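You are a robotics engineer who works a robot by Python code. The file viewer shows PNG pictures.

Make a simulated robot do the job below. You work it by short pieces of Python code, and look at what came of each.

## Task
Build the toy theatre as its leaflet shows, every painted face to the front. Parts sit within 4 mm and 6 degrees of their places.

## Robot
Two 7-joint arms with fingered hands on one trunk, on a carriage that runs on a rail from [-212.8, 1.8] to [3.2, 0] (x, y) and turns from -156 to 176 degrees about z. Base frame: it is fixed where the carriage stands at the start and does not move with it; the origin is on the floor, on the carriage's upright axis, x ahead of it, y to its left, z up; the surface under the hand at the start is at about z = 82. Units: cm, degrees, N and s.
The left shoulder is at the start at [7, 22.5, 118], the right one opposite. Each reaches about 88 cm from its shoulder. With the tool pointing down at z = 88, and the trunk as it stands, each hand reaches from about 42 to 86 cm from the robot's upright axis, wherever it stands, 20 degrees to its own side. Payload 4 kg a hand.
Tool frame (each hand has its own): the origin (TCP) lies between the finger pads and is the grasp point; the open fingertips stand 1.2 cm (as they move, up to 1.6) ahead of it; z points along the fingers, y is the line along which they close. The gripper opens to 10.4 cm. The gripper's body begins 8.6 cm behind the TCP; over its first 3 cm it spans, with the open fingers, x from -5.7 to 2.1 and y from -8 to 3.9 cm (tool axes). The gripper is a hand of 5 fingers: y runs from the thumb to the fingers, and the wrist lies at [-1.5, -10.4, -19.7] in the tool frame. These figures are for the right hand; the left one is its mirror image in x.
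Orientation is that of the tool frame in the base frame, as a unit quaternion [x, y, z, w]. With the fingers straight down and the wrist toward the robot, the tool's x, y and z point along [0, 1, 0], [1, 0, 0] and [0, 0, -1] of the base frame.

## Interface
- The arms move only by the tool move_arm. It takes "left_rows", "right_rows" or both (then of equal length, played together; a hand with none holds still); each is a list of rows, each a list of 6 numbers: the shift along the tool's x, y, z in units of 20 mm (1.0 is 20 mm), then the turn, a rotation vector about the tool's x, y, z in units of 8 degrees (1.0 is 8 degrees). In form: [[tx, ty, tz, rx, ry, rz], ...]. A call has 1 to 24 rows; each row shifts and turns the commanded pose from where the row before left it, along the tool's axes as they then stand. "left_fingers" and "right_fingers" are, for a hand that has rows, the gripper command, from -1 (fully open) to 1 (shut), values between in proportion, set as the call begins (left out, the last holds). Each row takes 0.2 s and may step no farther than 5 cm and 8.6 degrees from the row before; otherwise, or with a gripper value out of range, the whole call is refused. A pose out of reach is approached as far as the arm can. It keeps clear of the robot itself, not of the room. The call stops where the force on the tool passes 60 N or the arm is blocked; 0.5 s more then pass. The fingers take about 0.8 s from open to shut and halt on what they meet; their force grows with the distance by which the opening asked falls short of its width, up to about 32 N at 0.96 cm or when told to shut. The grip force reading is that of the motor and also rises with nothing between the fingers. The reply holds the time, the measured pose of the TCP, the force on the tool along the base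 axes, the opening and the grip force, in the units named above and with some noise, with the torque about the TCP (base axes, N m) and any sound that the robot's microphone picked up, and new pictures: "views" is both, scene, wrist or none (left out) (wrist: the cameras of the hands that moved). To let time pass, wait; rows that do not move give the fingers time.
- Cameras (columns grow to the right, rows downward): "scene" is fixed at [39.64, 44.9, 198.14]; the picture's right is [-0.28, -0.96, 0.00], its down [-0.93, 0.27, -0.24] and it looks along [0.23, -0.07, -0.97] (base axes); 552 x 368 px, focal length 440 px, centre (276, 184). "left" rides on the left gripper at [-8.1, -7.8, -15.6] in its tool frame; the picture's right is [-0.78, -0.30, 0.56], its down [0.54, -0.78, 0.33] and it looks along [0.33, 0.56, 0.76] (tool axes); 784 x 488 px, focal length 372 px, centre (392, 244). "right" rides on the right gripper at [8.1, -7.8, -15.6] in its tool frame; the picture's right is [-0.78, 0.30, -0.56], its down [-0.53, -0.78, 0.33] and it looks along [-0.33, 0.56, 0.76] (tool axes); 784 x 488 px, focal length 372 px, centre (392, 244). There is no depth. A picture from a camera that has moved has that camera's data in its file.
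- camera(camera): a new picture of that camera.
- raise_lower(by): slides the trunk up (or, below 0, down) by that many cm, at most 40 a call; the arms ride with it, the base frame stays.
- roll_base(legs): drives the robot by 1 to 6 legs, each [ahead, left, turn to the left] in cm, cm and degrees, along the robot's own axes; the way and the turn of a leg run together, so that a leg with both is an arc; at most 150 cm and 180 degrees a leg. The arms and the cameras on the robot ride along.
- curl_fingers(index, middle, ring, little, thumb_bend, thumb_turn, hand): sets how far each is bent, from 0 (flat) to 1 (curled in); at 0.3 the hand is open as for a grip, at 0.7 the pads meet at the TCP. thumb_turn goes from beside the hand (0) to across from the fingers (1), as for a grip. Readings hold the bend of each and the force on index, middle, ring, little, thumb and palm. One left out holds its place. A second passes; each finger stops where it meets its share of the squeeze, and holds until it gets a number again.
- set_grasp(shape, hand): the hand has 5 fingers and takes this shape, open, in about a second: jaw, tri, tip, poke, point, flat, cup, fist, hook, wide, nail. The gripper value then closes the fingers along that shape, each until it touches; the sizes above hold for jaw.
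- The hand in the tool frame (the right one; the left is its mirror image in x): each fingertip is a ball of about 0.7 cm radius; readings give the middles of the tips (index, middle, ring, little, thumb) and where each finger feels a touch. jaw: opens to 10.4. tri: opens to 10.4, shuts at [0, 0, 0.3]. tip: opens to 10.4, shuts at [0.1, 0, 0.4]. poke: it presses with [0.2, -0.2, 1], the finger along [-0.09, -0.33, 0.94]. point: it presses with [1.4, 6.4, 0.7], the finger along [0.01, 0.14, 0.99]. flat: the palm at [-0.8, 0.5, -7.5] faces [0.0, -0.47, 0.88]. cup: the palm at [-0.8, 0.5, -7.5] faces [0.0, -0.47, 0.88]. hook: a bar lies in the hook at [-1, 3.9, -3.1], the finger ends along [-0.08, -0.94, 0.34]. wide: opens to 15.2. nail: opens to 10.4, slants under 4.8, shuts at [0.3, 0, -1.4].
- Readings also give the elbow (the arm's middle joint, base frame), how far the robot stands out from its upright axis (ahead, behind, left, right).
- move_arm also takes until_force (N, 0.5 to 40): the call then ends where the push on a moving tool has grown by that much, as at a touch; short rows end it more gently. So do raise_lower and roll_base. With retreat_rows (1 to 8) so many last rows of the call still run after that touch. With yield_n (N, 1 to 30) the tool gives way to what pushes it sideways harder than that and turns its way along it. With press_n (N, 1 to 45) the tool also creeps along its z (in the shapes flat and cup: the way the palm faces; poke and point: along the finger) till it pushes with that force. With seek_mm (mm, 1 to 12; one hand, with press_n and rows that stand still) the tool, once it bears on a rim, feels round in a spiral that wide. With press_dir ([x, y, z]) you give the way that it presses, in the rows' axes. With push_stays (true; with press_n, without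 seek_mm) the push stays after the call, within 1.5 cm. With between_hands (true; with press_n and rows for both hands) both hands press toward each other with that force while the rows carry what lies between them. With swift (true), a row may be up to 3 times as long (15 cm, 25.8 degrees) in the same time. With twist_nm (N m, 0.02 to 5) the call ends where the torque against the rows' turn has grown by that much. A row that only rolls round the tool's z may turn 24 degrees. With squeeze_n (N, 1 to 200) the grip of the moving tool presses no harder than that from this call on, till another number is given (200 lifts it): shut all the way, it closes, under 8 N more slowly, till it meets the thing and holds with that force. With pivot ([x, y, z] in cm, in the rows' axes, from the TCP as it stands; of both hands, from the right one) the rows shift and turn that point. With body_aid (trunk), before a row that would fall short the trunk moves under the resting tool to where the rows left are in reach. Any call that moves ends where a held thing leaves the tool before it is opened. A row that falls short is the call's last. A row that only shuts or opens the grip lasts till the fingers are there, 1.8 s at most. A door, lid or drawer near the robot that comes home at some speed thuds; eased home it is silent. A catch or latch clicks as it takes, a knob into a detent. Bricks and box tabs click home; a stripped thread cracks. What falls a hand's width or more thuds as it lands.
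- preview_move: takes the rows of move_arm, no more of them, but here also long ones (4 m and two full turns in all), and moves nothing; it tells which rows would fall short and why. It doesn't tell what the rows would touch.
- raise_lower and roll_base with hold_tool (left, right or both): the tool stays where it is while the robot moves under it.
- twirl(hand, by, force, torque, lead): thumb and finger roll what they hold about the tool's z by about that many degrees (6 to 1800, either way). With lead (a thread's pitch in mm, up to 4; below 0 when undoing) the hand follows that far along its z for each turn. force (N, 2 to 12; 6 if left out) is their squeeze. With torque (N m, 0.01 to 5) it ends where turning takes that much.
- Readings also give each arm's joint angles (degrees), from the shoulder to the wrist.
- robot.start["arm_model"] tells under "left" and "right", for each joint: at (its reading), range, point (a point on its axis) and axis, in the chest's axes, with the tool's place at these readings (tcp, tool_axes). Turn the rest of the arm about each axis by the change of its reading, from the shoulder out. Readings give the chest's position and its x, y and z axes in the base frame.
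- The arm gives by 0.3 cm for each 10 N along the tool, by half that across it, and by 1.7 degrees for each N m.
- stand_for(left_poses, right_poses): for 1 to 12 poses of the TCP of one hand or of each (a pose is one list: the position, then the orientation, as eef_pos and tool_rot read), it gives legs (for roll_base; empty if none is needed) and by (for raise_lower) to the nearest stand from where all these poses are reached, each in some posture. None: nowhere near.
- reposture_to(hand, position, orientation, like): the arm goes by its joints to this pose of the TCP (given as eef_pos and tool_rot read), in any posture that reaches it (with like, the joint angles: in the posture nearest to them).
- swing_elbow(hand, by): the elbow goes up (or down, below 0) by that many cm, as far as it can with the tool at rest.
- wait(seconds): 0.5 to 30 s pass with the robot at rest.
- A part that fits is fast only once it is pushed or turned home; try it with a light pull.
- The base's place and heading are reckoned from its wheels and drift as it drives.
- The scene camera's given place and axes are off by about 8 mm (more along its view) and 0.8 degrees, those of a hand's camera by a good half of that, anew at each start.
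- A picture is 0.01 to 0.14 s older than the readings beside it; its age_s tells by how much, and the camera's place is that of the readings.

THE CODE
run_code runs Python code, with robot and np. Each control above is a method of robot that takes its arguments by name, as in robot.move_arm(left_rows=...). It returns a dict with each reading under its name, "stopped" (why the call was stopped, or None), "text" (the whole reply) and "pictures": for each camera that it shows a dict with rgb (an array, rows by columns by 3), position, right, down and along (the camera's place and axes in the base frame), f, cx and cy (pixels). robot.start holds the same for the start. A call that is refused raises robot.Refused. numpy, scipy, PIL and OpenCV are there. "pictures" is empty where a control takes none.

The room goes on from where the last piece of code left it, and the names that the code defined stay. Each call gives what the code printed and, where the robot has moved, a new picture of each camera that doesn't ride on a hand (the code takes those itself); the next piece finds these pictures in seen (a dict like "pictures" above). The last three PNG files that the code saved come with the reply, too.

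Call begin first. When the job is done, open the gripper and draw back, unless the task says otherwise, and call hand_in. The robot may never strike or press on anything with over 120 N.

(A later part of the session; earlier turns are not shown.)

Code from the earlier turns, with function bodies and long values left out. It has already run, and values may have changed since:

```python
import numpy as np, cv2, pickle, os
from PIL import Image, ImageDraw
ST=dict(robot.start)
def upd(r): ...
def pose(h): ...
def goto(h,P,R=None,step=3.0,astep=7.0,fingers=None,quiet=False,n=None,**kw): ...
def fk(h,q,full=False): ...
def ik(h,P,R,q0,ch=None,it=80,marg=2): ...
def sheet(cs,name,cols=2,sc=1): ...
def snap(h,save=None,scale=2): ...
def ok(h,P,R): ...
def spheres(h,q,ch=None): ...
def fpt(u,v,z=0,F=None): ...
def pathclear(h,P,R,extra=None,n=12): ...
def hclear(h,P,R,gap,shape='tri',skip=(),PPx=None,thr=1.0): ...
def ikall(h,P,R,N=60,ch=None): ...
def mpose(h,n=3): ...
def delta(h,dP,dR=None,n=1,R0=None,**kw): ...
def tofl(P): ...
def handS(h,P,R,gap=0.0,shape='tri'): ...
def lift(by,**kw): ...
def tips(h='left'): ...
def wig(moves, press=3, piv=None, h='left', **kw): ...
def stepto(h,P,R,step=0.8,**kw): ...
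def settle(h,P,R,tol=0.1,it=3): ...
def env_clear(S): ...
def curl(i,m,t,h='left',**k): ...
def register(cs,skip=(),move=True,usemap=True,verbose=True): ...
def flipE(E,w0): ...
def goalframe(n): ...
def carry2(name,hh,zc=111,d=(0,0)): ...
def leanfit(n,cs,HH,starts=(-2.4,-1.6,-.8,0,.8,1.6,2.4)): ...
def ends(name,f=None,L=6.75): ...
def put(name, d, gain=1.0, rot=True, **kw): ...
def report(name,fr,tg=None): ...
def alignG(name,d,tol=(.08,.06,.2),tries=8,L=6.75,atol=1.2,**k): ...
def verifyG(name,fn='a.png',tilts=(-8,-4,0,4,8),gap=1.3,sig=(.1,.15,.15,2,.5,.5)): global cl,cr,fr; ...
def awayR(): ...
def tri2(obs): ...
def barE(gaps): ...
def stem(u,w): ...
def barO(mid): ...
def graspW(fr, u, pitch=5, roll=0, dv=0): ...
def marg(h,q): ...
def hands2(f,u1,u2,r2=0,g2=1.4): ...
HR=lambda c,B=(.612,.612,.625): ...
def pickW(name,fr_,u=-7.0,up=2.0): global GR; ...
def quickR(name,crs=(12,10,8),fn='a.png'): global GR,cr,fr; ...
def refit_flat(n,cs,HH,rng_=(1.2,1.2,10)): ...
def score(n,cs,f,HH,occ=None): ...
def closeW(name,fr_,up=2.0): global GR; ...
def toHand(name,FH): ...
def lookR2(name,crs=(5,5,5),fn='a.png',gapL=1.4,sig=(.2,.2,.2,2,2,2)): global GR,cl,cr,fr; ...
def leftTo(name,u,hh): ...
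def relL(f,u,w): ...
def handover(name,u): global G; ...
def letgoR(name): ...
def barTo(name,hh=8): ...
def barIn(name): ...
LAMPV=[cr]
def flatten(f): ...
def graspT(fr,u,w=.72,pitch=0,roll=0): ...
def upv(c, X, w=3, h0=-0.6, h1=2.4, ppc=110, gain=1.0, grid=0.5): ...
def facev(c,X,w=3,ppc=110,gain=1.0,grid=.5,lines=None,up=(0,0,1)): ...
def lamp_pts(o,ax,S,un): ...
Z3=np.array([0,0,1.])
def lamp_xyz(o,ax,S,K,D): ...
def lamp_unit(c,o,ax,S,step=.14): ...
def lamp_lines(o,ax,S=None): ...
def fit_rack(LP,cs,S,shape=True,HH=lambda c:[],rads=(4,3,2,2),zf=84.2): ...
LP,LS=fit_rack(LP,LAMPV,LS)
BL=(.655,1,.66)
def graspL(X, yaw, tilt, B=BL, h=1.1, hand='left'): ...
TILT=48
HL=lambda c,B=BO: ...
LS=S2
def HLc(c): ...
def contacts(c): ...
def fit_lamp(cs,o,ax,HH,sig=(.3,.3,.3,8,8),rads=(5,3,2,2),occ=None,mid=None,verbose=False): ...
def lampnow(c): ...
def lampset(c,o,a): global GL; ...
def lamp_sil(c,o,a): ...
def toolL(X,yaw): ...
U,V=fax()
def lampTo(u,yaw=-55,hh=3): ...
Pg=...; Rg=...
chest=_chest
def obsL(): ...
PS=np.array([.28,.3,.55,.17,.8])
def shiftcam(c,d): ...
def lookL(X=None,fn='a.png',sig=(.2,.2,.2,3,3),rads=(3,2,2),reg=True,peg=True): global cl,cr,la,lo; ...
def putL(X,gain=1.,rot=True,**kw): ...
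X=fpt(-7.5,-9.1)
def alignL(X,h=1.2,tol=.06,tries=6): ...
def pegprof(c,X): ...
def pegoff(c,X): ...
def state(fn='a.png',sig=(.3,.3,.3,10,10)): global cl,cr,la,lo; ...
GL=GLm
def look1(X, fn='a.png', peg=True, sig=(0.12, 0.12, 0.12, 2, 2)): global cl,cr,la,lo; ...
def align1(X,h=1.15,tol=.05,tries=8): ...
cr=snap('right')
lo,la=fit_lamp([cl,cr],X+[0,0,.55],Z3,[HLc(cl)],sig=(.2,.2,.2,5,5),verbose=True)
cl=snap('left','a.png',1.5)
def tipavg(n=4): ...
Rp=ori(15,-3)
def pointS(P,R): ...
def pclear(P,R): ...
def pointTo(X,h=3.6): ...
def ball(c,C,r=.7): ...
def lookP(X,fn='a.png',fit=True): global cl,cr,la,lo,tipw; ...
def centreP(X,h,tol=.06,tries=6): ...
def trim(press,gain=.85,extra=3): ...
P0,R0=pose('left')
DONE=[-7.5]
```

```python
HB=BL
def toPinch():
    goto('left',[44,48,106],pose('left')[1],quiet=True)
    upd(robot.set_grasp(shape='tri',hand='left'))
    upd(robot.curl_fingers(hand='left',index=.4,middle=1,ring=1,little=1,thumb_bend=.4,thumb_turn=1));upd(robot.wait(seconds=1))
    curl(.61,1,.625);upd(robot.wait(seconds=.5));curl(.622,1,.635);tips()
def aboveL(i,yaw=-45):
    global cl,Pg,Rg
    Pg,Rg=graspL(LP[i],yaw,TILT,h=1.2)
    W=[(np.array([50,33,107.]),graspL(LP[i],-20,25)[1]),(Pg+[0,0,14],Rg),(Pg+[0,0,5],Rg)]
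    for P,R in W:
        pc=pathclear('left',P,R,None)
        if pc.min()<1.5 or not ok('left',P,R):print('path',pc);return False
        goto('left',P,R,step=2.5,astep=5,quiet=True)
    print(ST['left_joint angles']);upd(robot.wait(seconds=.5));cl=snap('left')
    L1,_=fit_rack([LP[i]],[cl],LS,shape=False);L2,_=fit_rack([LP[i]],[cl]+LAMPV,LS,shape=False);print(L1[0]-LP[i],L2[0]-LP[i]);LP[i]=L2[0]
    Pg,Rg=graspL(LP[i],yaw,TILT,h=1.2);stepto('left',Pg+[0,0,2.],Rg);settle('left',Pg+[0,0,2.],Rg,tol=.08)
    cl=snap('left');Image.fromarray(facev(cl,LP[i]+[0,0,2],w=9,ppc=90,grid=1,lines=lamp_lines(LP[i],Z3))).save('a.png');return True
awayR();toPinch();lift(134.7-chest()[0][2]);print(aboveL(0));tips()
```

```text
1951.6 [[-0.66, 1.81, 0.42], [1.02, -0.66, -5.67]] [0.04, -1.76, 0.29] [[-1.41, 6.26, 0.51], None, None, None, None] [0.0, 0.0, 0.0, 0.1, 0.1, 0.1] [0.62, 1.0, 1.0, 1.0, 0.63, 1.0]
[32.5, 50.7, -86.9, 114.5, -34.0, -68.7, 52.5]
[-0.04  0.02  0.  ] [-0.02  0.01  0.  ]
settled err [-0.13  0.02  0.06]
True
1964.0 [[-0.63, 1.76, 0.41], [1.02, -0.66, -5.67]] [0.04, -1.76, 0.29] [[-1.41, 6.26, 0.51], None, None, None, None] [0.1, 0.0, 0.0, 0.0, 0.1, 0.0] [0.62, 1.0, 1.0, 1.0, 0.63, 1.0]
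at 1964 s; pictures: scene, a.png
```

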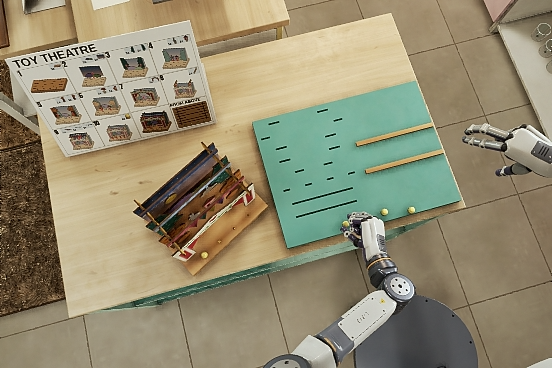

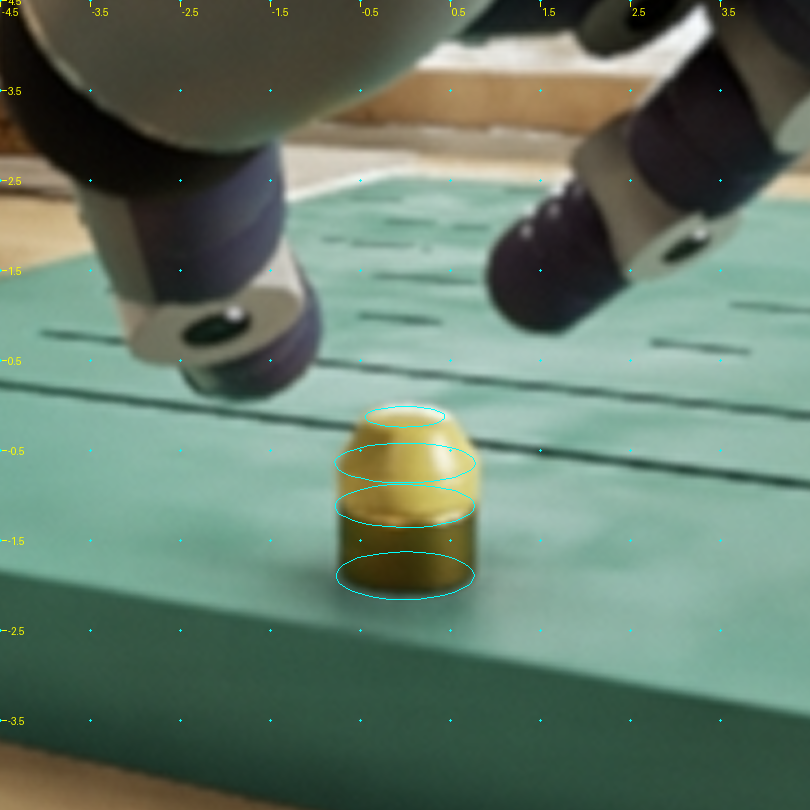

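```python
def pickL(i):
    global cl,GL,lo,la
    z=mpose('left',2)[0][2];r=lift(Pg[2]-z,until_force=2.5);e=mpose('left',3)[0]-Pg;print('err',e,ST['left_finger forces'],r['stopped'])
    if e[2]>.12 and not r['stopped']: lift(-e[2]+.03,until_force=2.5);e=mpose('left',3)[0]-Pg;print('err',e)
    if np.hypot(e[0],e[1])>.2 or abs(e[2])>.15: return False
    curl(.643,1,.648);curl(.675,1,.673);upd(robot.wait(seconds=.5));tips()
    cl=snap('left');GL=(cl['TR'].T@(LP[i]-cl['TP']),cl['TR'].T@Z3)
    if ST['left_finger forces'][4]<3:return False
    lift(2.5,until_force=4);upd(robot.wait(seconds=.5));tips()
    cl=snap('left');o,a=lampnow(cl);m=contacts(cl);o=o+(m-o)-a*((m-o)@a)
    lo,la=fit_lamp([cl],o,a,[HLc(cl)],mid=m,verbose=True);lampset(cl,lo,la);print(lo,la,GL,(m-lo)@la)
    Image.fromarray(facev(cl,lo+[0,0,1],w=5,ppc=130,grid=1,lines=lamp_sil(cl,lo,la))).save('a.png');return True
print(pickL(0))
```

```text
err [-0.11  0.03 -0.  ] [0.1, 0.0, 0.0, 0.0, 0.3, 0.0] None
1970.9 [[-0.55, 1.32, 0.47], [1.02, -0.66, -5.67]] [-0.04, -1.25, 0.31] [[-0.46, 0.77, 0.42], None, None, None, [-0.06, -0.63, 0.28]] [6.3, 0.0, 0.0, 0.0, 6.4, 0.0] [0.64, 1.0, 1.0, 1.0, 0.66, 1.0]
1973.6 [[-0.55, 1.32, 0.47], [1.02, -0.66, -5.67]] [-0.04, -1.25, 0.31] [[-0.54, 0.93, 0.33], None, None, None, [-0.24, -0.62, 0.34]] [6.3, 0.0, 0.0, 0.0, 6.3, 0.1] [0.64, 1.0, 1.0, 1.0, 0.66, 1.0]
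  n [(68, 0.21)]
[51.57 22.18 86.66] [-0.02 -0.08  1.  ] (array([-0.93, -0.07,  1.18]), array([ 0.65,  0.24, -0.72])) 1.0189202256730154
True
at 1974 s; pictures: scene, a.png
```

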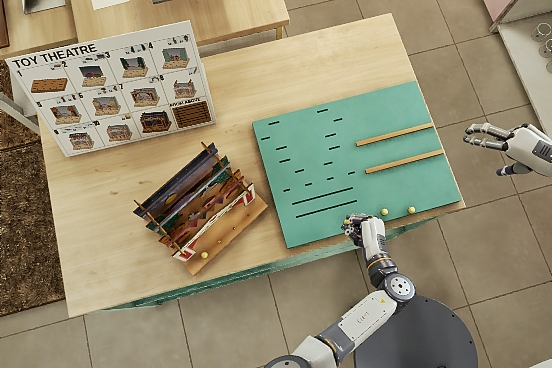

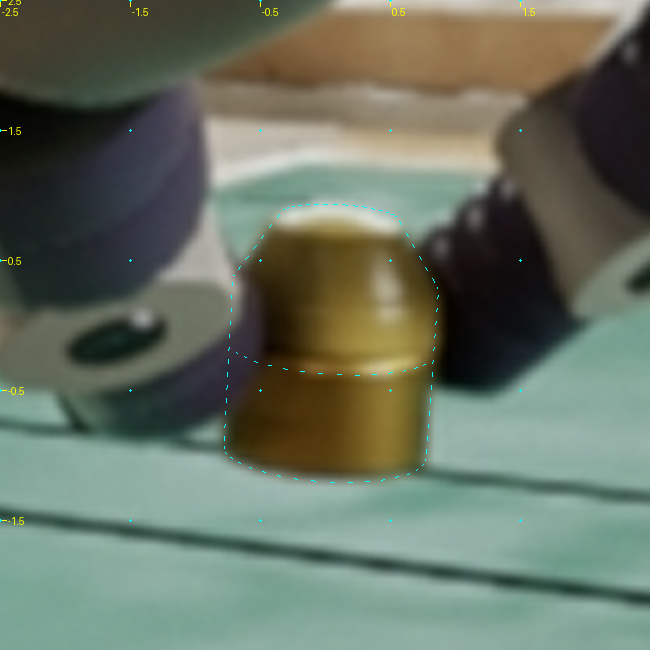

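```python
def lampclear(P,R,gap):
    S=handS('left',P,R,gap);Q=np.array([tofl(s[:3]) for s in S]);m=9
    for u in DONE: m=min(m,(np.hypot(np.maximum(0,np.hypot(Q[:,0]-u,Q[:,1]+9.1)-.8),np.maximum(0,Q[:,2]-1.9))-S[:,3]).min())
    return round(m,2)
def placeL(u,yaw=-55):
    global X
    X=fpt(u,-9.1);P,R=toolL(X+[0,0,.5],yaw);print('clear lamps',lampclear(P,R,.3),lampclear(P,R,2.),hclear('left',P,R,1.5,thr=2))
    if not lampTo(u,yaw) or not obsL():return False
    lookL(X,fn=None,sig=(.2,.2,.2,5,5),rads=(5,3,2,2));putL(X+[0,0,1.6]);lookL(X,fn=None)
    a=alignL(X,h=1.2,tol=.06,tries=8);lookL(X);return a
print(placeL(-2.5))
```

```text
clear lamps 1.61 1.02 {}
close {}
1980.6 [[-0.55, 1.32, 0.47], [1.02, -0.66, -5.67]] [-0.04, -1.25, 0.31] [[-0.52, 0.9, 0.41], None, None, None, [-0.22, -0.66, 0.3]] [6.3, 0.0, 0.0, 0.0, 6.3, 0.0] [0.64, 1.0, 1.0, 1.0, 0.66, 1.0]
[33.5, 73.4, -83.9, 73.3, -112.4, -27.2, 148.1] [17.14, 54.36, 125.97]
[61.0, -7.6, -108.5, 53.1, 98.6, 21.6, -27.9]
peg [(0.02, 0.19), (-0.02, 0.25)] lamp [-2.56 -9.1   2.96] tilt u,v [-0.9  0.2] GL [-1.04 -0.15  1.  ] [ 0.67  0.24 -0.71]
peg [(0.05, 0.22), (0.02, 0.14)] lamp [-2.47 -9.26  1.59] tilt u,v [-0.4  0.2] GL [-1.02 -0.11  1.04] [ 0.67  0.23 -0.71]
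peg [(0.0, 0.12), (0.02, 0.15)] lamp [-2.51 -9.12  1.39] tilt u,v [1.4 1.6] GL [-1.08 -0.2   0.92] [ 0.67  0.27 -0.69]
peg [(-0.0, 0.14), (0.03, 0.15)] lamp [-2.51 -9.12  1.39] tilt u,v [1.5 1.9] GL [-1.08 -0.2   0.93] [ 0.67  0.27 -0.69]
True
at 1988 s; pictures: scene, a.png
```

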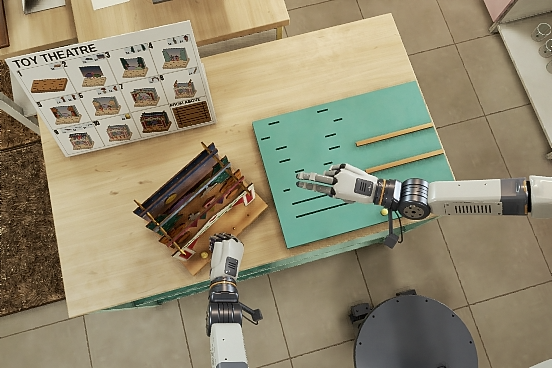

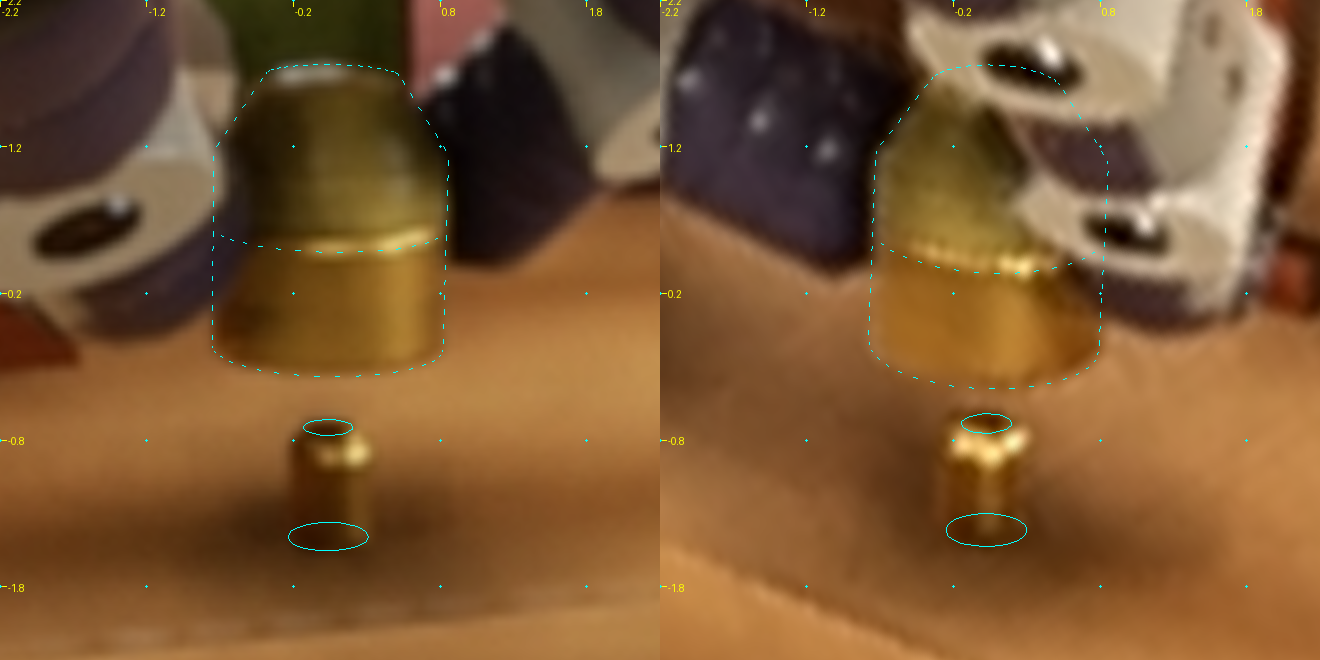

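```python
def seatL():
    r=lift(.6-(lo-X)[2],until_force=3)
    r=wig([(0,0,0,0,0,0)]*7,press=3.5);lookL(X,peg=False);F=np.array(ST['left_mean force']);print('F',np.round([F@U,F@V,F[2]],1));tips()
seatL()
```

```text
moved [-0.04 -0.07 -0.21] F [-0.27  0.12  2.48] M [-0.01 -0.    0.02] None
peg [] lamp [-2.56 -9.19  0.66] tilt u,v [4.8 1.5] GL [-1.02 -0.21  0.84] [ 0.65  0.32 -0.69]
F [-0.1  0.3  2.7]
1991.1 [[-0.55, 1.32, 0.47], [1.02, -0.66, -5.67]] [0.16, -1.2, 0.15] [[-0.42, 0.92, 0.37], None, None, None, [-0.14, -0.66, 0.31]] [6.4, 0.1, 0.0, 0.1, 6.6, 0.1] [0.64, 1.0, 1.0, 1.0, 0.66, 1.0]
at 1991 s; pictures: scene, a.png
```

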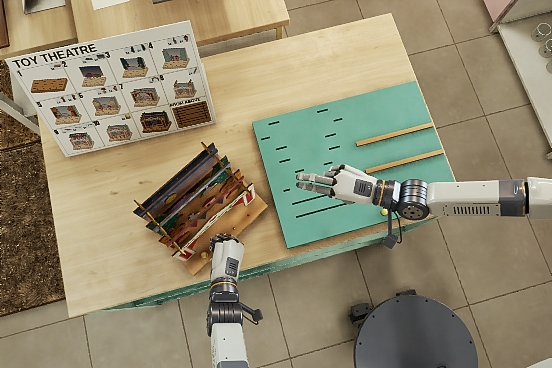

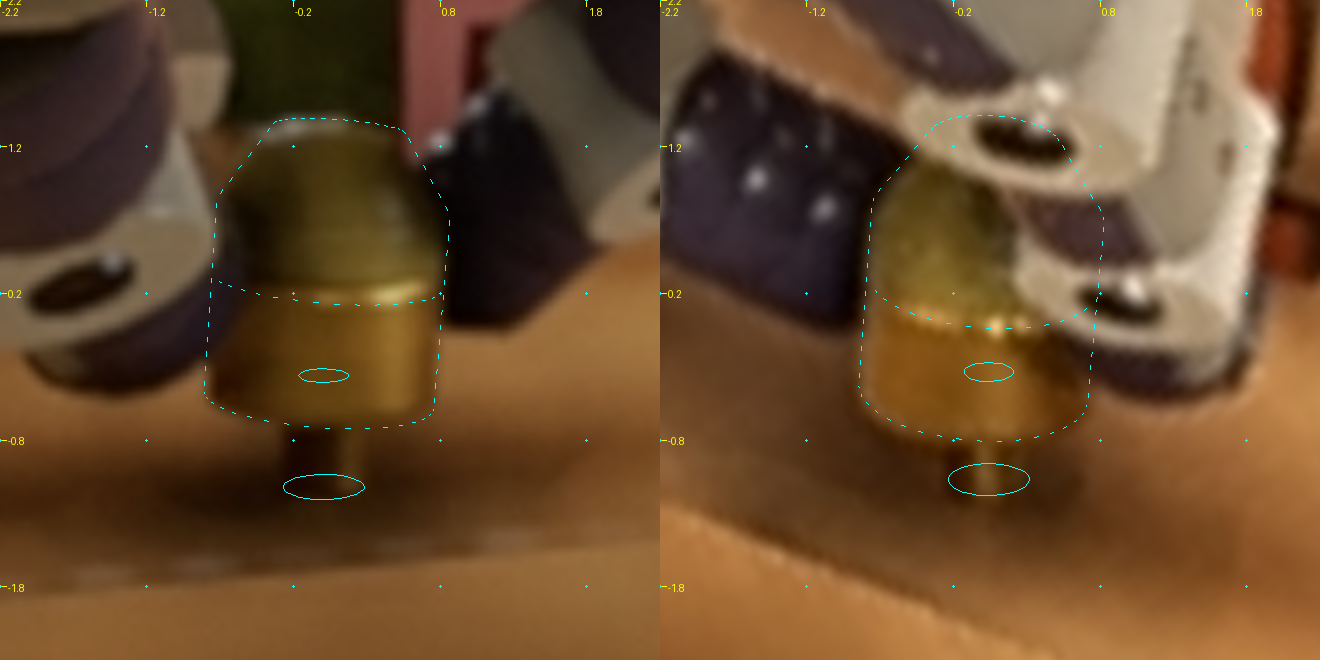

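```python
def letgoL():
    global cl,cr,lo,la
    upd(robot.curl_fingers(hand='left',index=.60,thumb_bend=.615));tips()
    cl=snap('left');Image.fromarray(facev(cl,X+[0,0,1.5],w=6,ppc=110,grid=1)).save('b.png')
    T=np.array(ST['left_fingertips'])
    if max(ST['left_finger forces'])>.8 or T[0,1]-T[4,1]<3.3: print('not free');return False
    r=delta('left',[0,0,3.5],n=8,until_force=4);print(r['stopped'])
    upd(robot.wait(seconds=.5));cl=snap('left');cr=snap('right');register([cl,cr],verbose=False)
    lo,la=fit_lamp([cl,cr],X+[0,0,.62],Z3,[HLc(cl)],sig=(.2,.2,.2,5,5),verbose=True);print(tofl(lo),np.degrees([la@U,la@V]))
    sheet([facev(c,X+[0,0,1.5],w=5,ppc=132,grid=1,lines=lamp_sil(c,lo,la)+lamp_lines(X,Z3,PS)[::3]) for c in(cl,cr)],'a.png');return True
print(letgoL())
```

```text
1992.2 [[-0.56, 2.0, 0.44], [1.02, -0.66, -5.67]] [-0.05, -2.02, 0.37] [[-0.42, 0.92, 0.37], None, None, None, [-0.14, -0.66, 0.31]] [0.1, 0.1, 0.0, 0.1, 0.0, 0.0] [0.6, 1.0, 1.0, 1.0, 0.61, 1.0]
None
  n [(86, 0.23), (87, 0.32)]
[-2.56 -9.2   0.63] [1.9 4.1]
True
at 1995 s; pictures: scene, b.png, a.png
```

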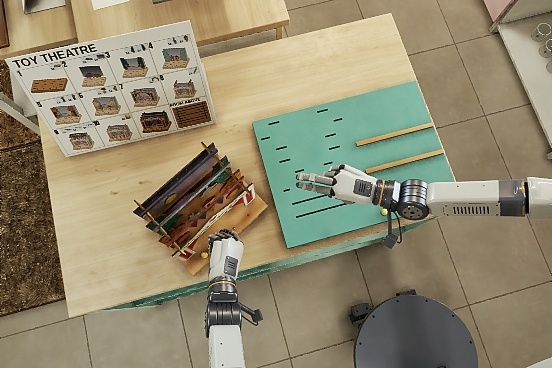

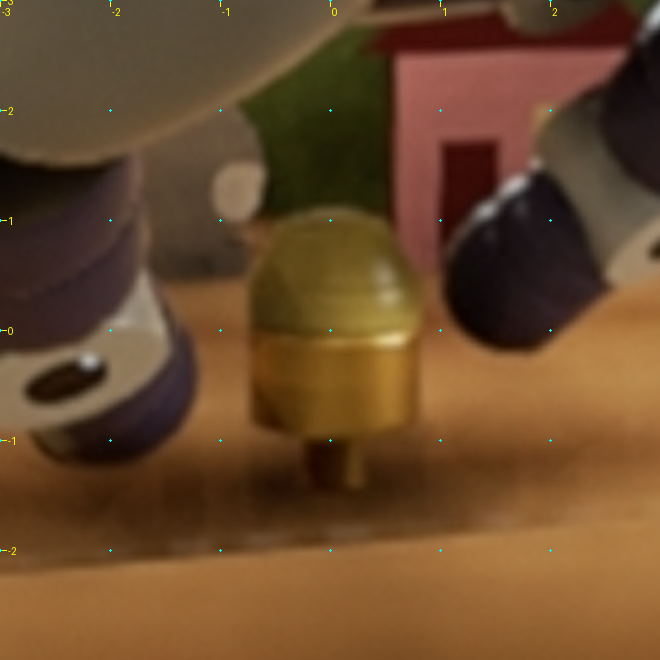

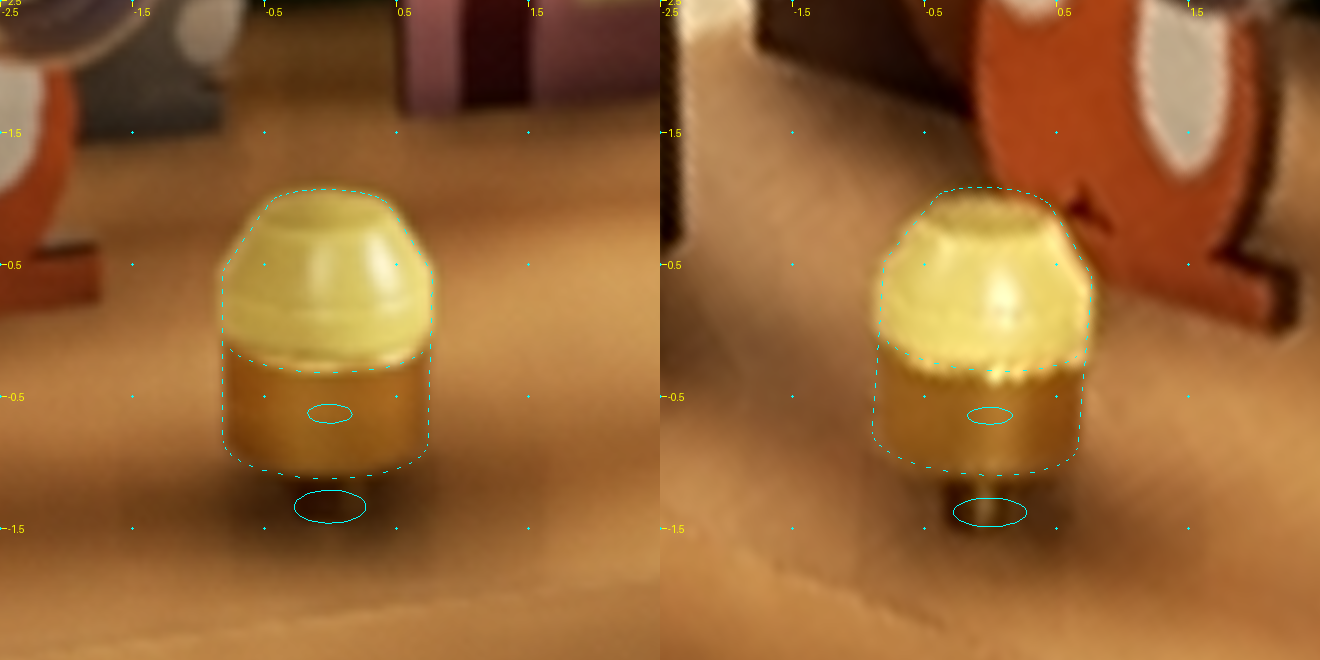

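```python
def toPoint():
    P0,R0=pose('left');goto('left',P0-V*6+[0,0,5],R0,step=1.5,quiet=True)
    for P,R in[(np.array([44,50,104.]),R0),(np.array([43,51,104.]),Rp)]:
        pc=pathclear('left',P,R,None)
        if pc.min()<1.5 or not ok('left',P,R):print(pc);return False
        goto('left',P,R,step=2,astep=5,quiet=True)
    upd(robot.set_grasp(shape='point',hand='left'));upd(robot.wait(seconds=1));print(ST['left_fingertips'],ST['left_bend']);return True
if toPoint():
    for g in(1,-1):
        upd(robot.move_arm(left_rows=[[0]*6]*5,left_fingers=g));upd(robot.wait(seconds=.5));print(g,ST['left_fingertips'],ST['left_bend'])
```

```text
[[-1.37, 6.32, 0.0], [1.02, -0.72, -5.88], [2.51, -1.06, -6.15], [3.66, -0.95, -6.62], [-1.77, 3.02, -2.62]] [0.28, 1.0, 1.0, 1.0, 0.99, 0.87]
1 [[-1.37, 6.32, 0.0], [1.02, -0.72, -5.88], [2.51, -1.06, -6.15], [3.66, -0.95, -6.62], [-1.77, 3.02, -2.62]] [0.28, 1.0, 1.0, 1.0, 0.99, 0.87]
-1 [[-1.37, 6.32, 0.0], [1.02, -0.72, -5.88], [2.51, -1.06, -6.15], [3.66, -0.95, -6.62], [-1.77, 3.02, -2.62]] [0.28, 1.0, 1.0, 1.0, 0.99, 0.87]
at 2012 s; pictures: scene
```

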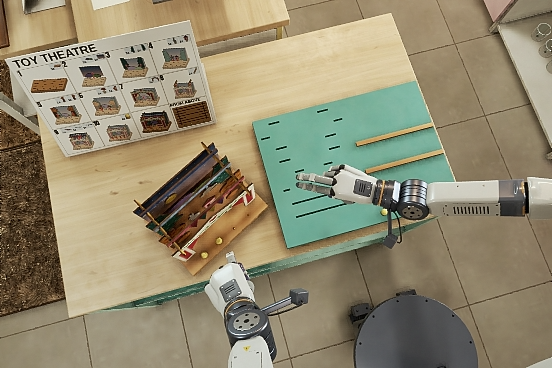

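```python
TIPC=np.array([-1.37,6.26,.01])
def trim(press,gain=.7,extra=5,bias=(2.5,1.)):
    d=-(np.array([la@U,la@V])-np.radians(bias))*1.86*gain;d=np.clip(d,-.25,.25)
    return wig([(d[0]/3,d[1]/3,0,0,0,0)]*3+[(0,0,0,0,0,0)]*extra,press=press)
def pressL(X):
    if not pointTo(X):return False
    lookP(X,fn=None)
    if not centreP(X,3.5,tol=.08):return False
    lookP(X,fn='a.png');lift(-.6,until_force=3);lookP(X,fn=None)
    for F in(4,7,10,14,15):
        if np.hypot(la[0],la[1])>.2:print('leans');lookP(X,fn='b.png');return False
        trim(F,gain=.7 if (lo-X)[2]>.2 else 0);lookP(X,fn='b.png')
        if F>=14 and (lo-X)[2]<.1:break
    r=wig([(0,0,0,0,0,0)]*5,press=4);lift(2.5);lookP(X,fn='c.png');return (lo-X)[2]<.12
print(pressL(X))
```

```text
clear 2.78
NO [49.53 54.15 89.03] left hand would fall short: row 10, 11, 12 (row 10: joint 1 at its end (1 is at the shoulder); short by 0.4 cm and 0.0 degrees; another posture of the arm reaches the last pose; with body_aid the robot looks for a place from which the rows are in reach)
False
at 2015 s; pictures: scene
```

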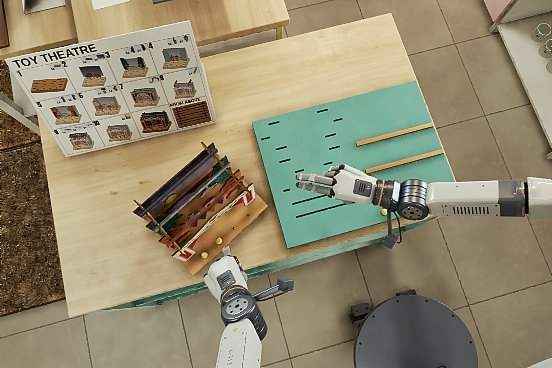

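```python
print(ST['left_joint angles'],ST['left_elbow'],pose('left')[0],chest()[0])
P1=X+[0,0,4.3]-Rp@TIPC
for m,q,el in ikall('left',P1,Rp,N=40)[:12]: print(round(m),q.round(),el)
```

```text
[-47.3, 103.8, -4.3, 102.3, 21.4, -19.5, 95.8] [17.65, 55.57, 138.83] [45.89 52.11 93.2 ] [  3.01   0.16 134.99]
55 [ 15.  79. -50.  89.  48. -28.  48.] [ 13.76  55.63 127.41]
55 [ -1.  74. -27.  89.  49. -33.  39.] [ 11.95  54.99 124.55]
52 [ -4.  33.  22.  89.  35. -63.  -4.] [ 10.2   41.78 106.83]
49 [ 56.  81. -98.  89.  43. -22.  61.] [ 16.32  55.83 130.64]
48 [ -1.  27.  28.  89.  31. -67. -11.] [ 11.67  38.9  105.11]
31 [  23.   80.  -59.   89. -133.   27. -130.] [ 14.31  55.73 128.17]
29 [  42.   81.  -82.   89. -135.   24. -124.] [ 15.5   55.83 129.68]
29 [  41.   81.  -81.   89. -135.   24. -124.] [ 15.47  55.83 129.64]
27 [ 21.   4.  57.  89.   7. -78. -44.] [ 23.33  26.37 103.8 ]
20 [ 36.  -3.  75.  89.  -6. -79. -61.] [ 30.51  22.6  107.68]
19 [  81.    6.  128.   89.  -39.  -58. -110.] [ 43.21  27.83 128.66]
17 [  83.    7.  130.   89.  -40.  -57. -112.] [ 43.24  28.38 129.36]
at 2015 s; pictures: none, as the robot has not moved
```

```python
P0=pose('left')[0];upd(robot.swing_elbow(hand='left',by=-14));print(ST['left_joint angles'],ST['left_elbow'],pose('left')[0]-P0)
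if marg('left',np.array(ST['left_joint angles']))>20: print(pressL(X))
```

```text
[-41.1, 91.9, 0.3, 102.7, 39.1, -26.2, 66.5] [12.45, 56.57, 134.28] [-0.02 -0.01  0.05]
clear 2.78
NO [49.53 54.15 89.03] left hand would fall short: row 10, 11, 12 (row 10: joint 1 at its end (1 is at the shoulder); short by 0.3 cm and 0.0 degrees; another posture of the arm reaches the last pose; with body_aid the robot looks for a place from which the rows are in reach)
False
at 2016 s; pictures: scene
```

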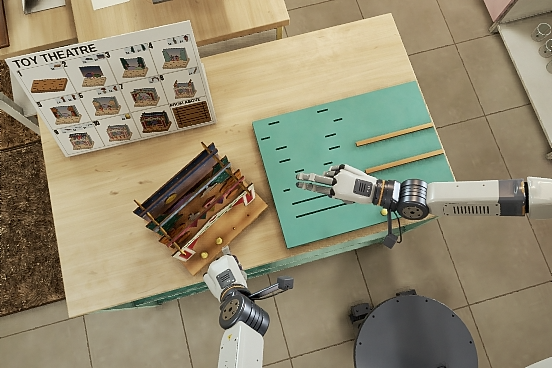

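```python
PF=np.array([38,48,102.])
if ok('left',PF,Rp): goto('left',PF,Rp,quiet=True)
q0=np.array(ST['left_joint angles']);print(q0)
q1,e=ik('left',PF,Rp,[55,85,-90,120,20,-30,85]);print(q1.round(),e)
cp,cR=chest();dev=[];clr=[]
for t in np.linspace(0,1,15):
    q=q0+(q1-q0)*t;p=cp+cR@fk('left',q,True)[0];dev.append(np.linalg.norm(p-PF));clr.append(env_clear(spheres('left',q)))
print(np.round(dev,1),np.round(clr,1))
```

```text
[-48.2  52.1  42.2 127.   48.8 -64.   26.6]
[ 54. 109. -89. 127.  41. -35.  64.] 0.006896737829657478
[ 0.1  5.3  9.9 13.5 16.1 17.7 18.3 17.9 16.7 14.8 12.4  9.5  6.4  3.2  0. ] [11.9 10.6  9.9  9.6  9.6  9.7  9.8  9.8  9.6  9.4  9.2  9.3  9.7 10.5 11.8]
at 2018 s; pictures: scene
```

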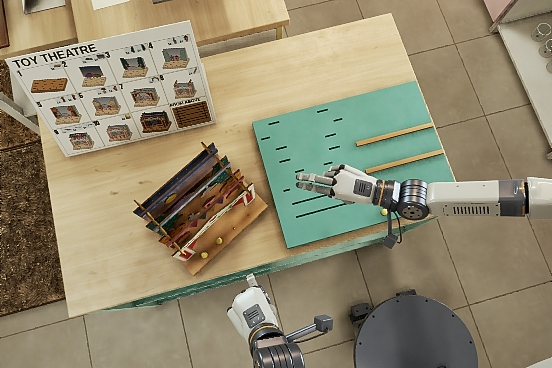

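```python
P1=X+[0,0,4.3]-Rp@TIPC
a=ok('left',P1,Rp) and ok('left',P1-[0,0,2.5],Rp);print(a)
if a:
    goto('left',P1-V*4+[0,0,4],Rp,step=1.5,quiet=True);print(ST['left_joint angles'],ST['left_elbow'])
    if marg('left',np.array(ST['left_joint angles']))>20: print(pressL(X))
```

```text
True
[-25.9, 60.5, 12.9, 102.8, 45.9, -50.3, 26.6] [5.25, 52.2, 118.93]
clear 2.78
settled err [-0.    0.    0.03]
[-11.2, 57.9, 0.4, 89.2, 47.3, -45.6, 19.5]
tip [-2.47 -9.01  4.35] in tool [-1.37  6.32  0.  ] lamp [-2.57 -9.17  0.62] [3.4 3.7] F [ 0.2 -0.1  0.2] [-0.42, 0.92, 0.37]
tip [-2.56 -9.26  3.69] in tool [-1.37  6.32  0.  ] lamp [-2.61 -9.16  0.56] [2.9 3.6] F [-0.2 -0.3  0.2] [-0.42, 0.92, 0.37]
tip [-2.54 -9.04  3.52] in tool [-1.37  6.32  0.  ] lamp [-2.58 -9.17  0.63] [3.1 3.2] F [0.4 0.1 0.1] [-0.42, 0.92, 0.37]
tip [-2.53 -9.3   3.57] in tool [-1.37  6.32  0.  ] lamp [-2.57 -9.21  0.58] [2.4 3.9] F [-0.2 -0.4 -0.4] [-0.42, 0.92, 0.37]
tip [-2.59 -9.08  3.47] in tool [-1.37  6.32  0.  ] lamp [-2.52 -9.21  0.64] [3.3 3.2] F [-0.1  0.2 -0. ] [-0.42, 0.92, 0.37]
tip [-2.46 -9.08  3.47] in tool [-1.37  6.32  0.  ] lamp [-2.52 -9.23  0.67] [2.7 3.4] F [-0.   0.4  0.4] [-0.42, 0.92, 0.37]
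tip [-2.5  -9.17  3.41] in tool [-1.37  6.32  0.  ] lamp [-2.56 -9.16  0.58] [2.6 3.4] F [0.2 0.3 0. ] [-0.42, 0.92, 0.37]
False
at 2038 s; pictures: scene
```

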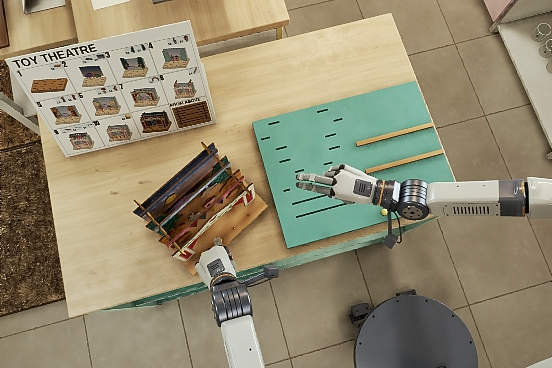

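```python
def pushL(X):
    lookP(X,fn='a.png');tg=lo+la*.6
    if np.hypot(*(tg-tipw)[:2])>.16:print('off');return False
    lift(-.6,until_force=3);lookP(X,fn=None)
    for F in(4,7,10,14,15):
        if np.hypot(la[0],la[1])>.2:print('leans');lookP(X,fn='b.png');return False
        trim(F,gain=.7 if (lo-X)[2]>.2 else 0);lookP(X,fn='b.png')
        if F>=14 and (lo-X)[2]<.1:break
    r=wig([(0,0,0,0,0,0)]*5,press=4);lift(2.5);lookP(X,fn='c.png');return (lo-X)[2]<.12
print(pushL(X))
```

```text
tip [-2.5  -9.17  3.41] in tool [-1.37  6.32  0.  ] lamp [-2.54 -9.19  0.62] [2.4 3.5] F [-0.3 -0.4  0. ] [-0.42, 0.92, 0.37]
tip [-2.4  -9.39  3.15] in tool [-1.44  6.17 -0.07] lamp [-2.51 -9.23  0.69] [ 1.9 -2.3] F [0.2 0.1 2.2] [-1.41, 6.2, 0.47]
moved [ 0.16  0.21 -0.22] F [0.22 0.25 3.41] M [ 0.26 -0.09 -0.01] None
tip [-2.4  -9.36  2.89] in tool [-1.38  6.09 -0.03] lamp [-2.36 -9.31  0.63] [1.2 2.4] F [ 0.5 -0.   4.3] [-1.41, 6.14, 0.53]
moved [-0.03  0.06 -0.2 ] F [-0.17  0.25  5.76] M [ 0.38 -0.16  0.02] None
tip [-2.37 -9.16  2.65] in tool [-1.4   6.19  0.07] lamp [-2.46 -9.27  0.47] [3.8 4.2] F [0.1 0.1 6.8] [-1.37, 6.27, 0.48]
moved [ 0.04  0.   -0.22] F [ 0.14 -0.38  8.89] M [ 0.51 -0.26  0.04] None
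tip [-2.29 -9.06  2.66] in tool [-1.39  6.33  0.07] lamp [-2.52 -9.25  0.41] [7.4 3.7] F [0.  0.1 9.7] [-1.37, 6.16, 0.5]
moved [-0.07  0.08 -0.5 ] F [ 0.13 -0.83 11.94] M [ 0.79 -0.34 -0.05] None
tip [-2.44 -9.14  2.36] in tool [-1.39  6.32 -0.08] lamp [-2.55 -9.16  0.  ] [3.7 1.1] F [-0.2 -1.1 12.7] [-1.32, 6.32, 0.35]
moved [-0.1   0.03  0.04] F [0.82 0.01 8.42] M [ 0.32 -0.12 -0.02] None
tip [-2.54 -9.29  4.46] in tool [-1.46  6.32  0.01] lamp [-2.55 -9.14 -0.04] [2.9 0.4] F [-0.1 -0.1 -0.5] [-1.39, 6.22, 0.5]
True
at 2056 s; pictures: scene, a.png, b.png, c.png
```

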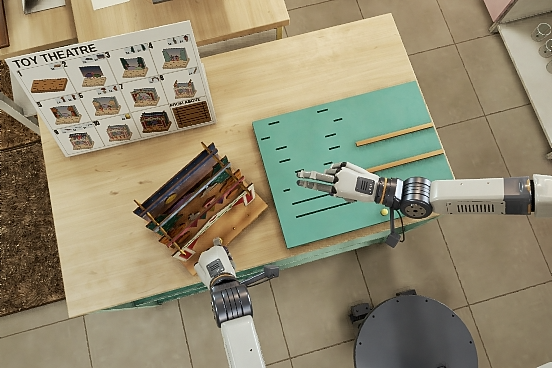

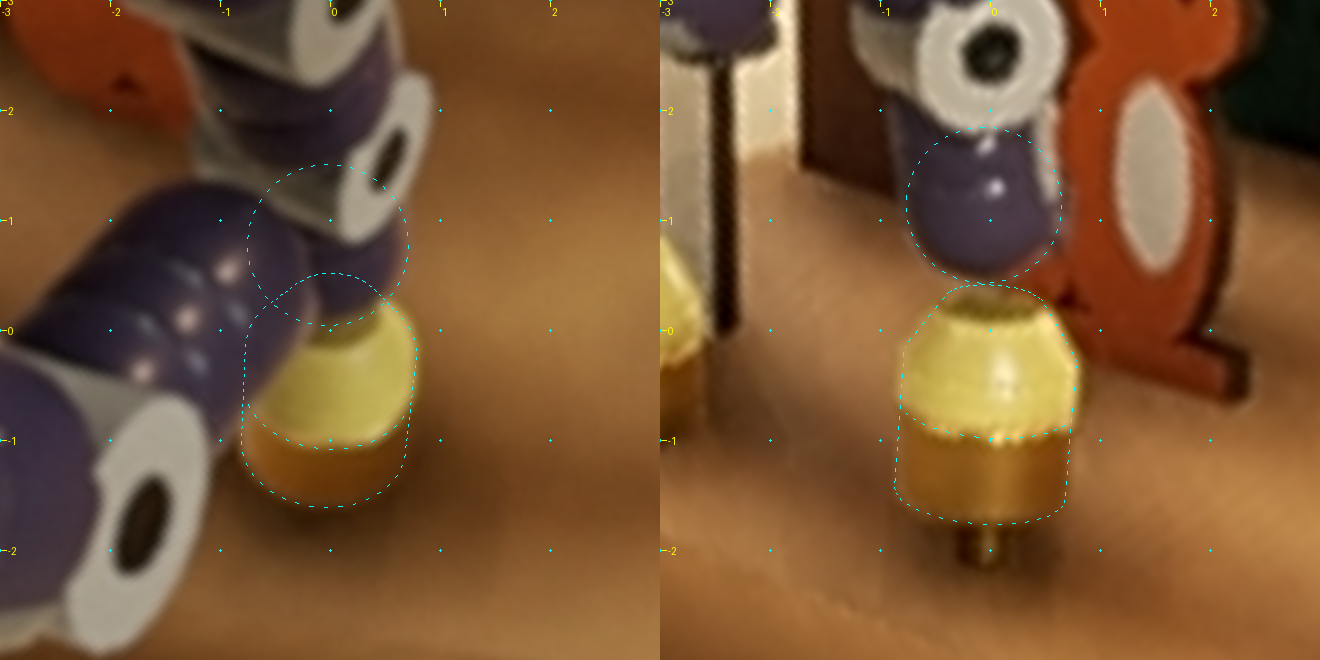

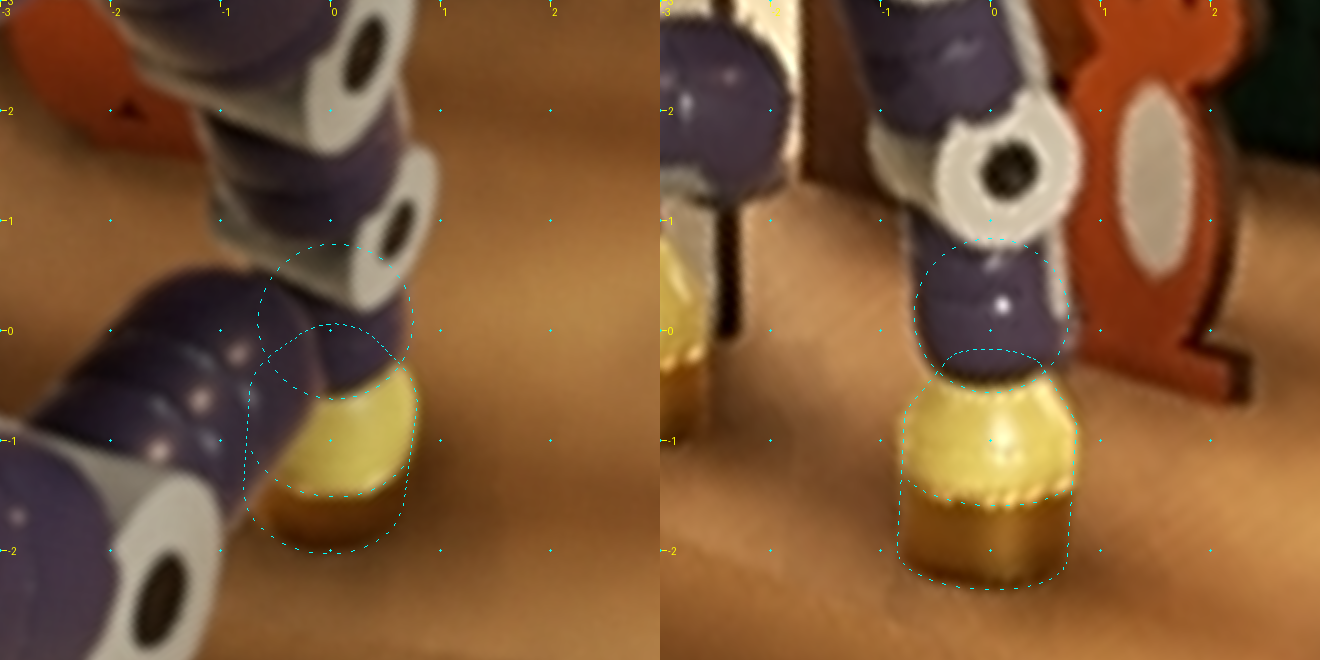

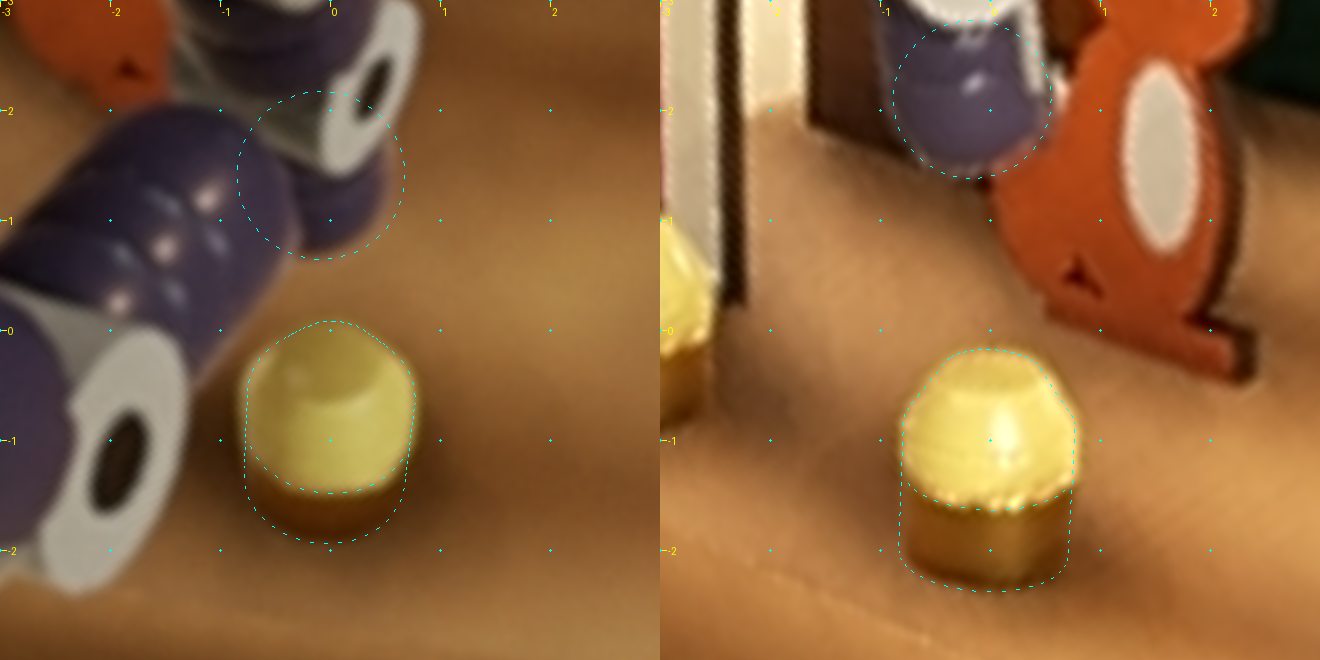

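```python
DONE.append(-2.5)
P0,R0=pose('left');goto('left',P0-V*5+[0,0,6],R0,step=1.5,quiet=True)
awayR();toPinch();lift(134.7-chest()[0][2]);print(ST['left_joint angles']);print(aboveL(3));tips()
```

```text
2069.1 [[-0.59, 1.67, 0.36], [1.02, -0.6, -5.86]] [-0.02, -1.78, 0.27] [[-1.39, 6.22, 0.5], None, None, None, None] [0.0, 0.0, 0.0, 0.1, 0.1, 0.1] [0.62, 1.0, 1.0, 1.0, 0.62, 1.0]
[-36.2, 62.9, 32.5, 121.0, 50.1, -65.8, 33.0]
[17.5, 20.0, -71.6, 104.7, -42.5, -75.5, 31.4]
[0.13 0.08 0.  ] [0.   0.01 0.  ]
settled err [-0.02 -0.06 -0.05]
True
2081.9 [[-0.59, 1.67, 0.36], [1.02, -0.6, -5.86]] [-0.11, -1.75, 0.29] [[-1.39, 6.22, 0.5], None, None, None, None] [0.0, 0.0, 0.0, 0.0, 0.0, 0.0] [0.62, 1.0, 1.0, 1.0, 0.62, 1.0]
at 2082 s; pictures: scene, a.png
```

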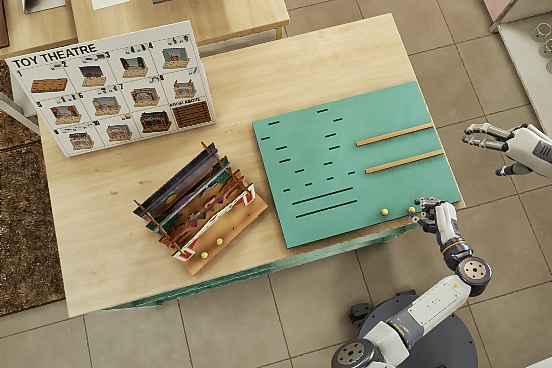

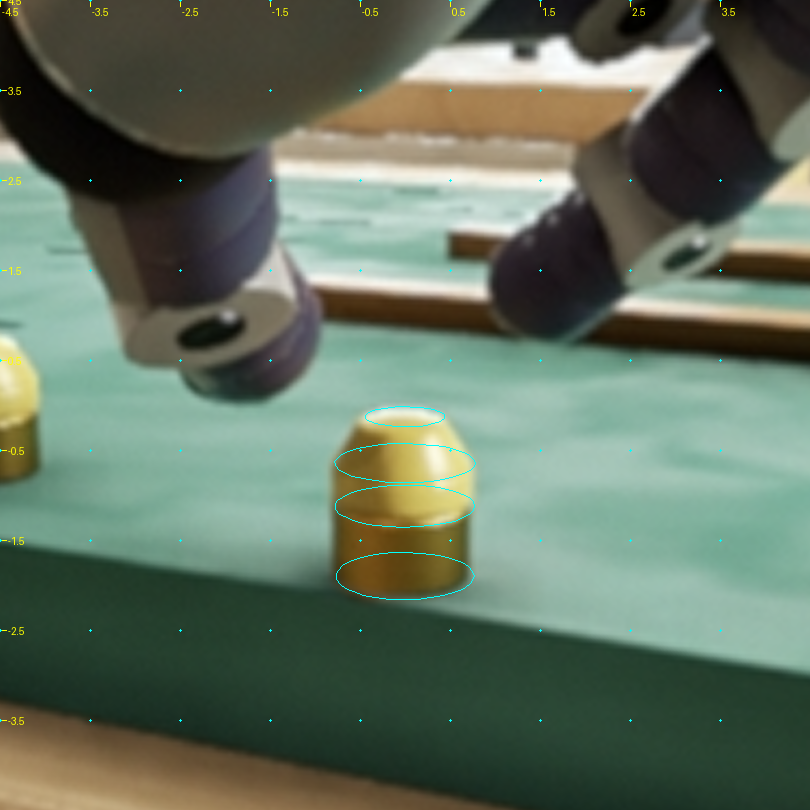

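```python
print(pickL(3))
```

```text
err [ 0.05  0.1  -0.  ] [0.1, 0.0, 0.0, 0.0, 0.1, 0.0] None
2088.8 [[-0.72, 1.18, 0.31], [1.02, -0.6, -5.86]] [0.05, -1.24, 0.19] [[-0.58, 0.78, 0.33], None, None, None, [-0.13, -0.65, 0.32]] [7.7, 0.0, 0.0, 0.1, 7.6, 0.0] [0.67, 1.0, 1.0, 1.0, 0.65, 1.0]
2091.6 [[-0.72, 1.18, 0.31], [1.02, -0.6, -5.86]] [0.05, -1.24, 0.19] [[-0.6, 0.85, 0.29], None, None, None, [-0.17, -0.73, 0.28]] [7.7, 0.0, 0.1, 0.0, 7.7, 0.0] [0.67, 1.0, 1.0, 1.0, 0.65, 1.0]
  n [(64, 0.14)]
[50.34  4.34 86.65] [ 0.01 -0.08  1.  ] (array([-0.99, -0.16,  1.18]), array([ 0.66,  0.27, -0.7 ])) 1.085415192898785
True
at 2092 s; pictures: scene, a.png
```

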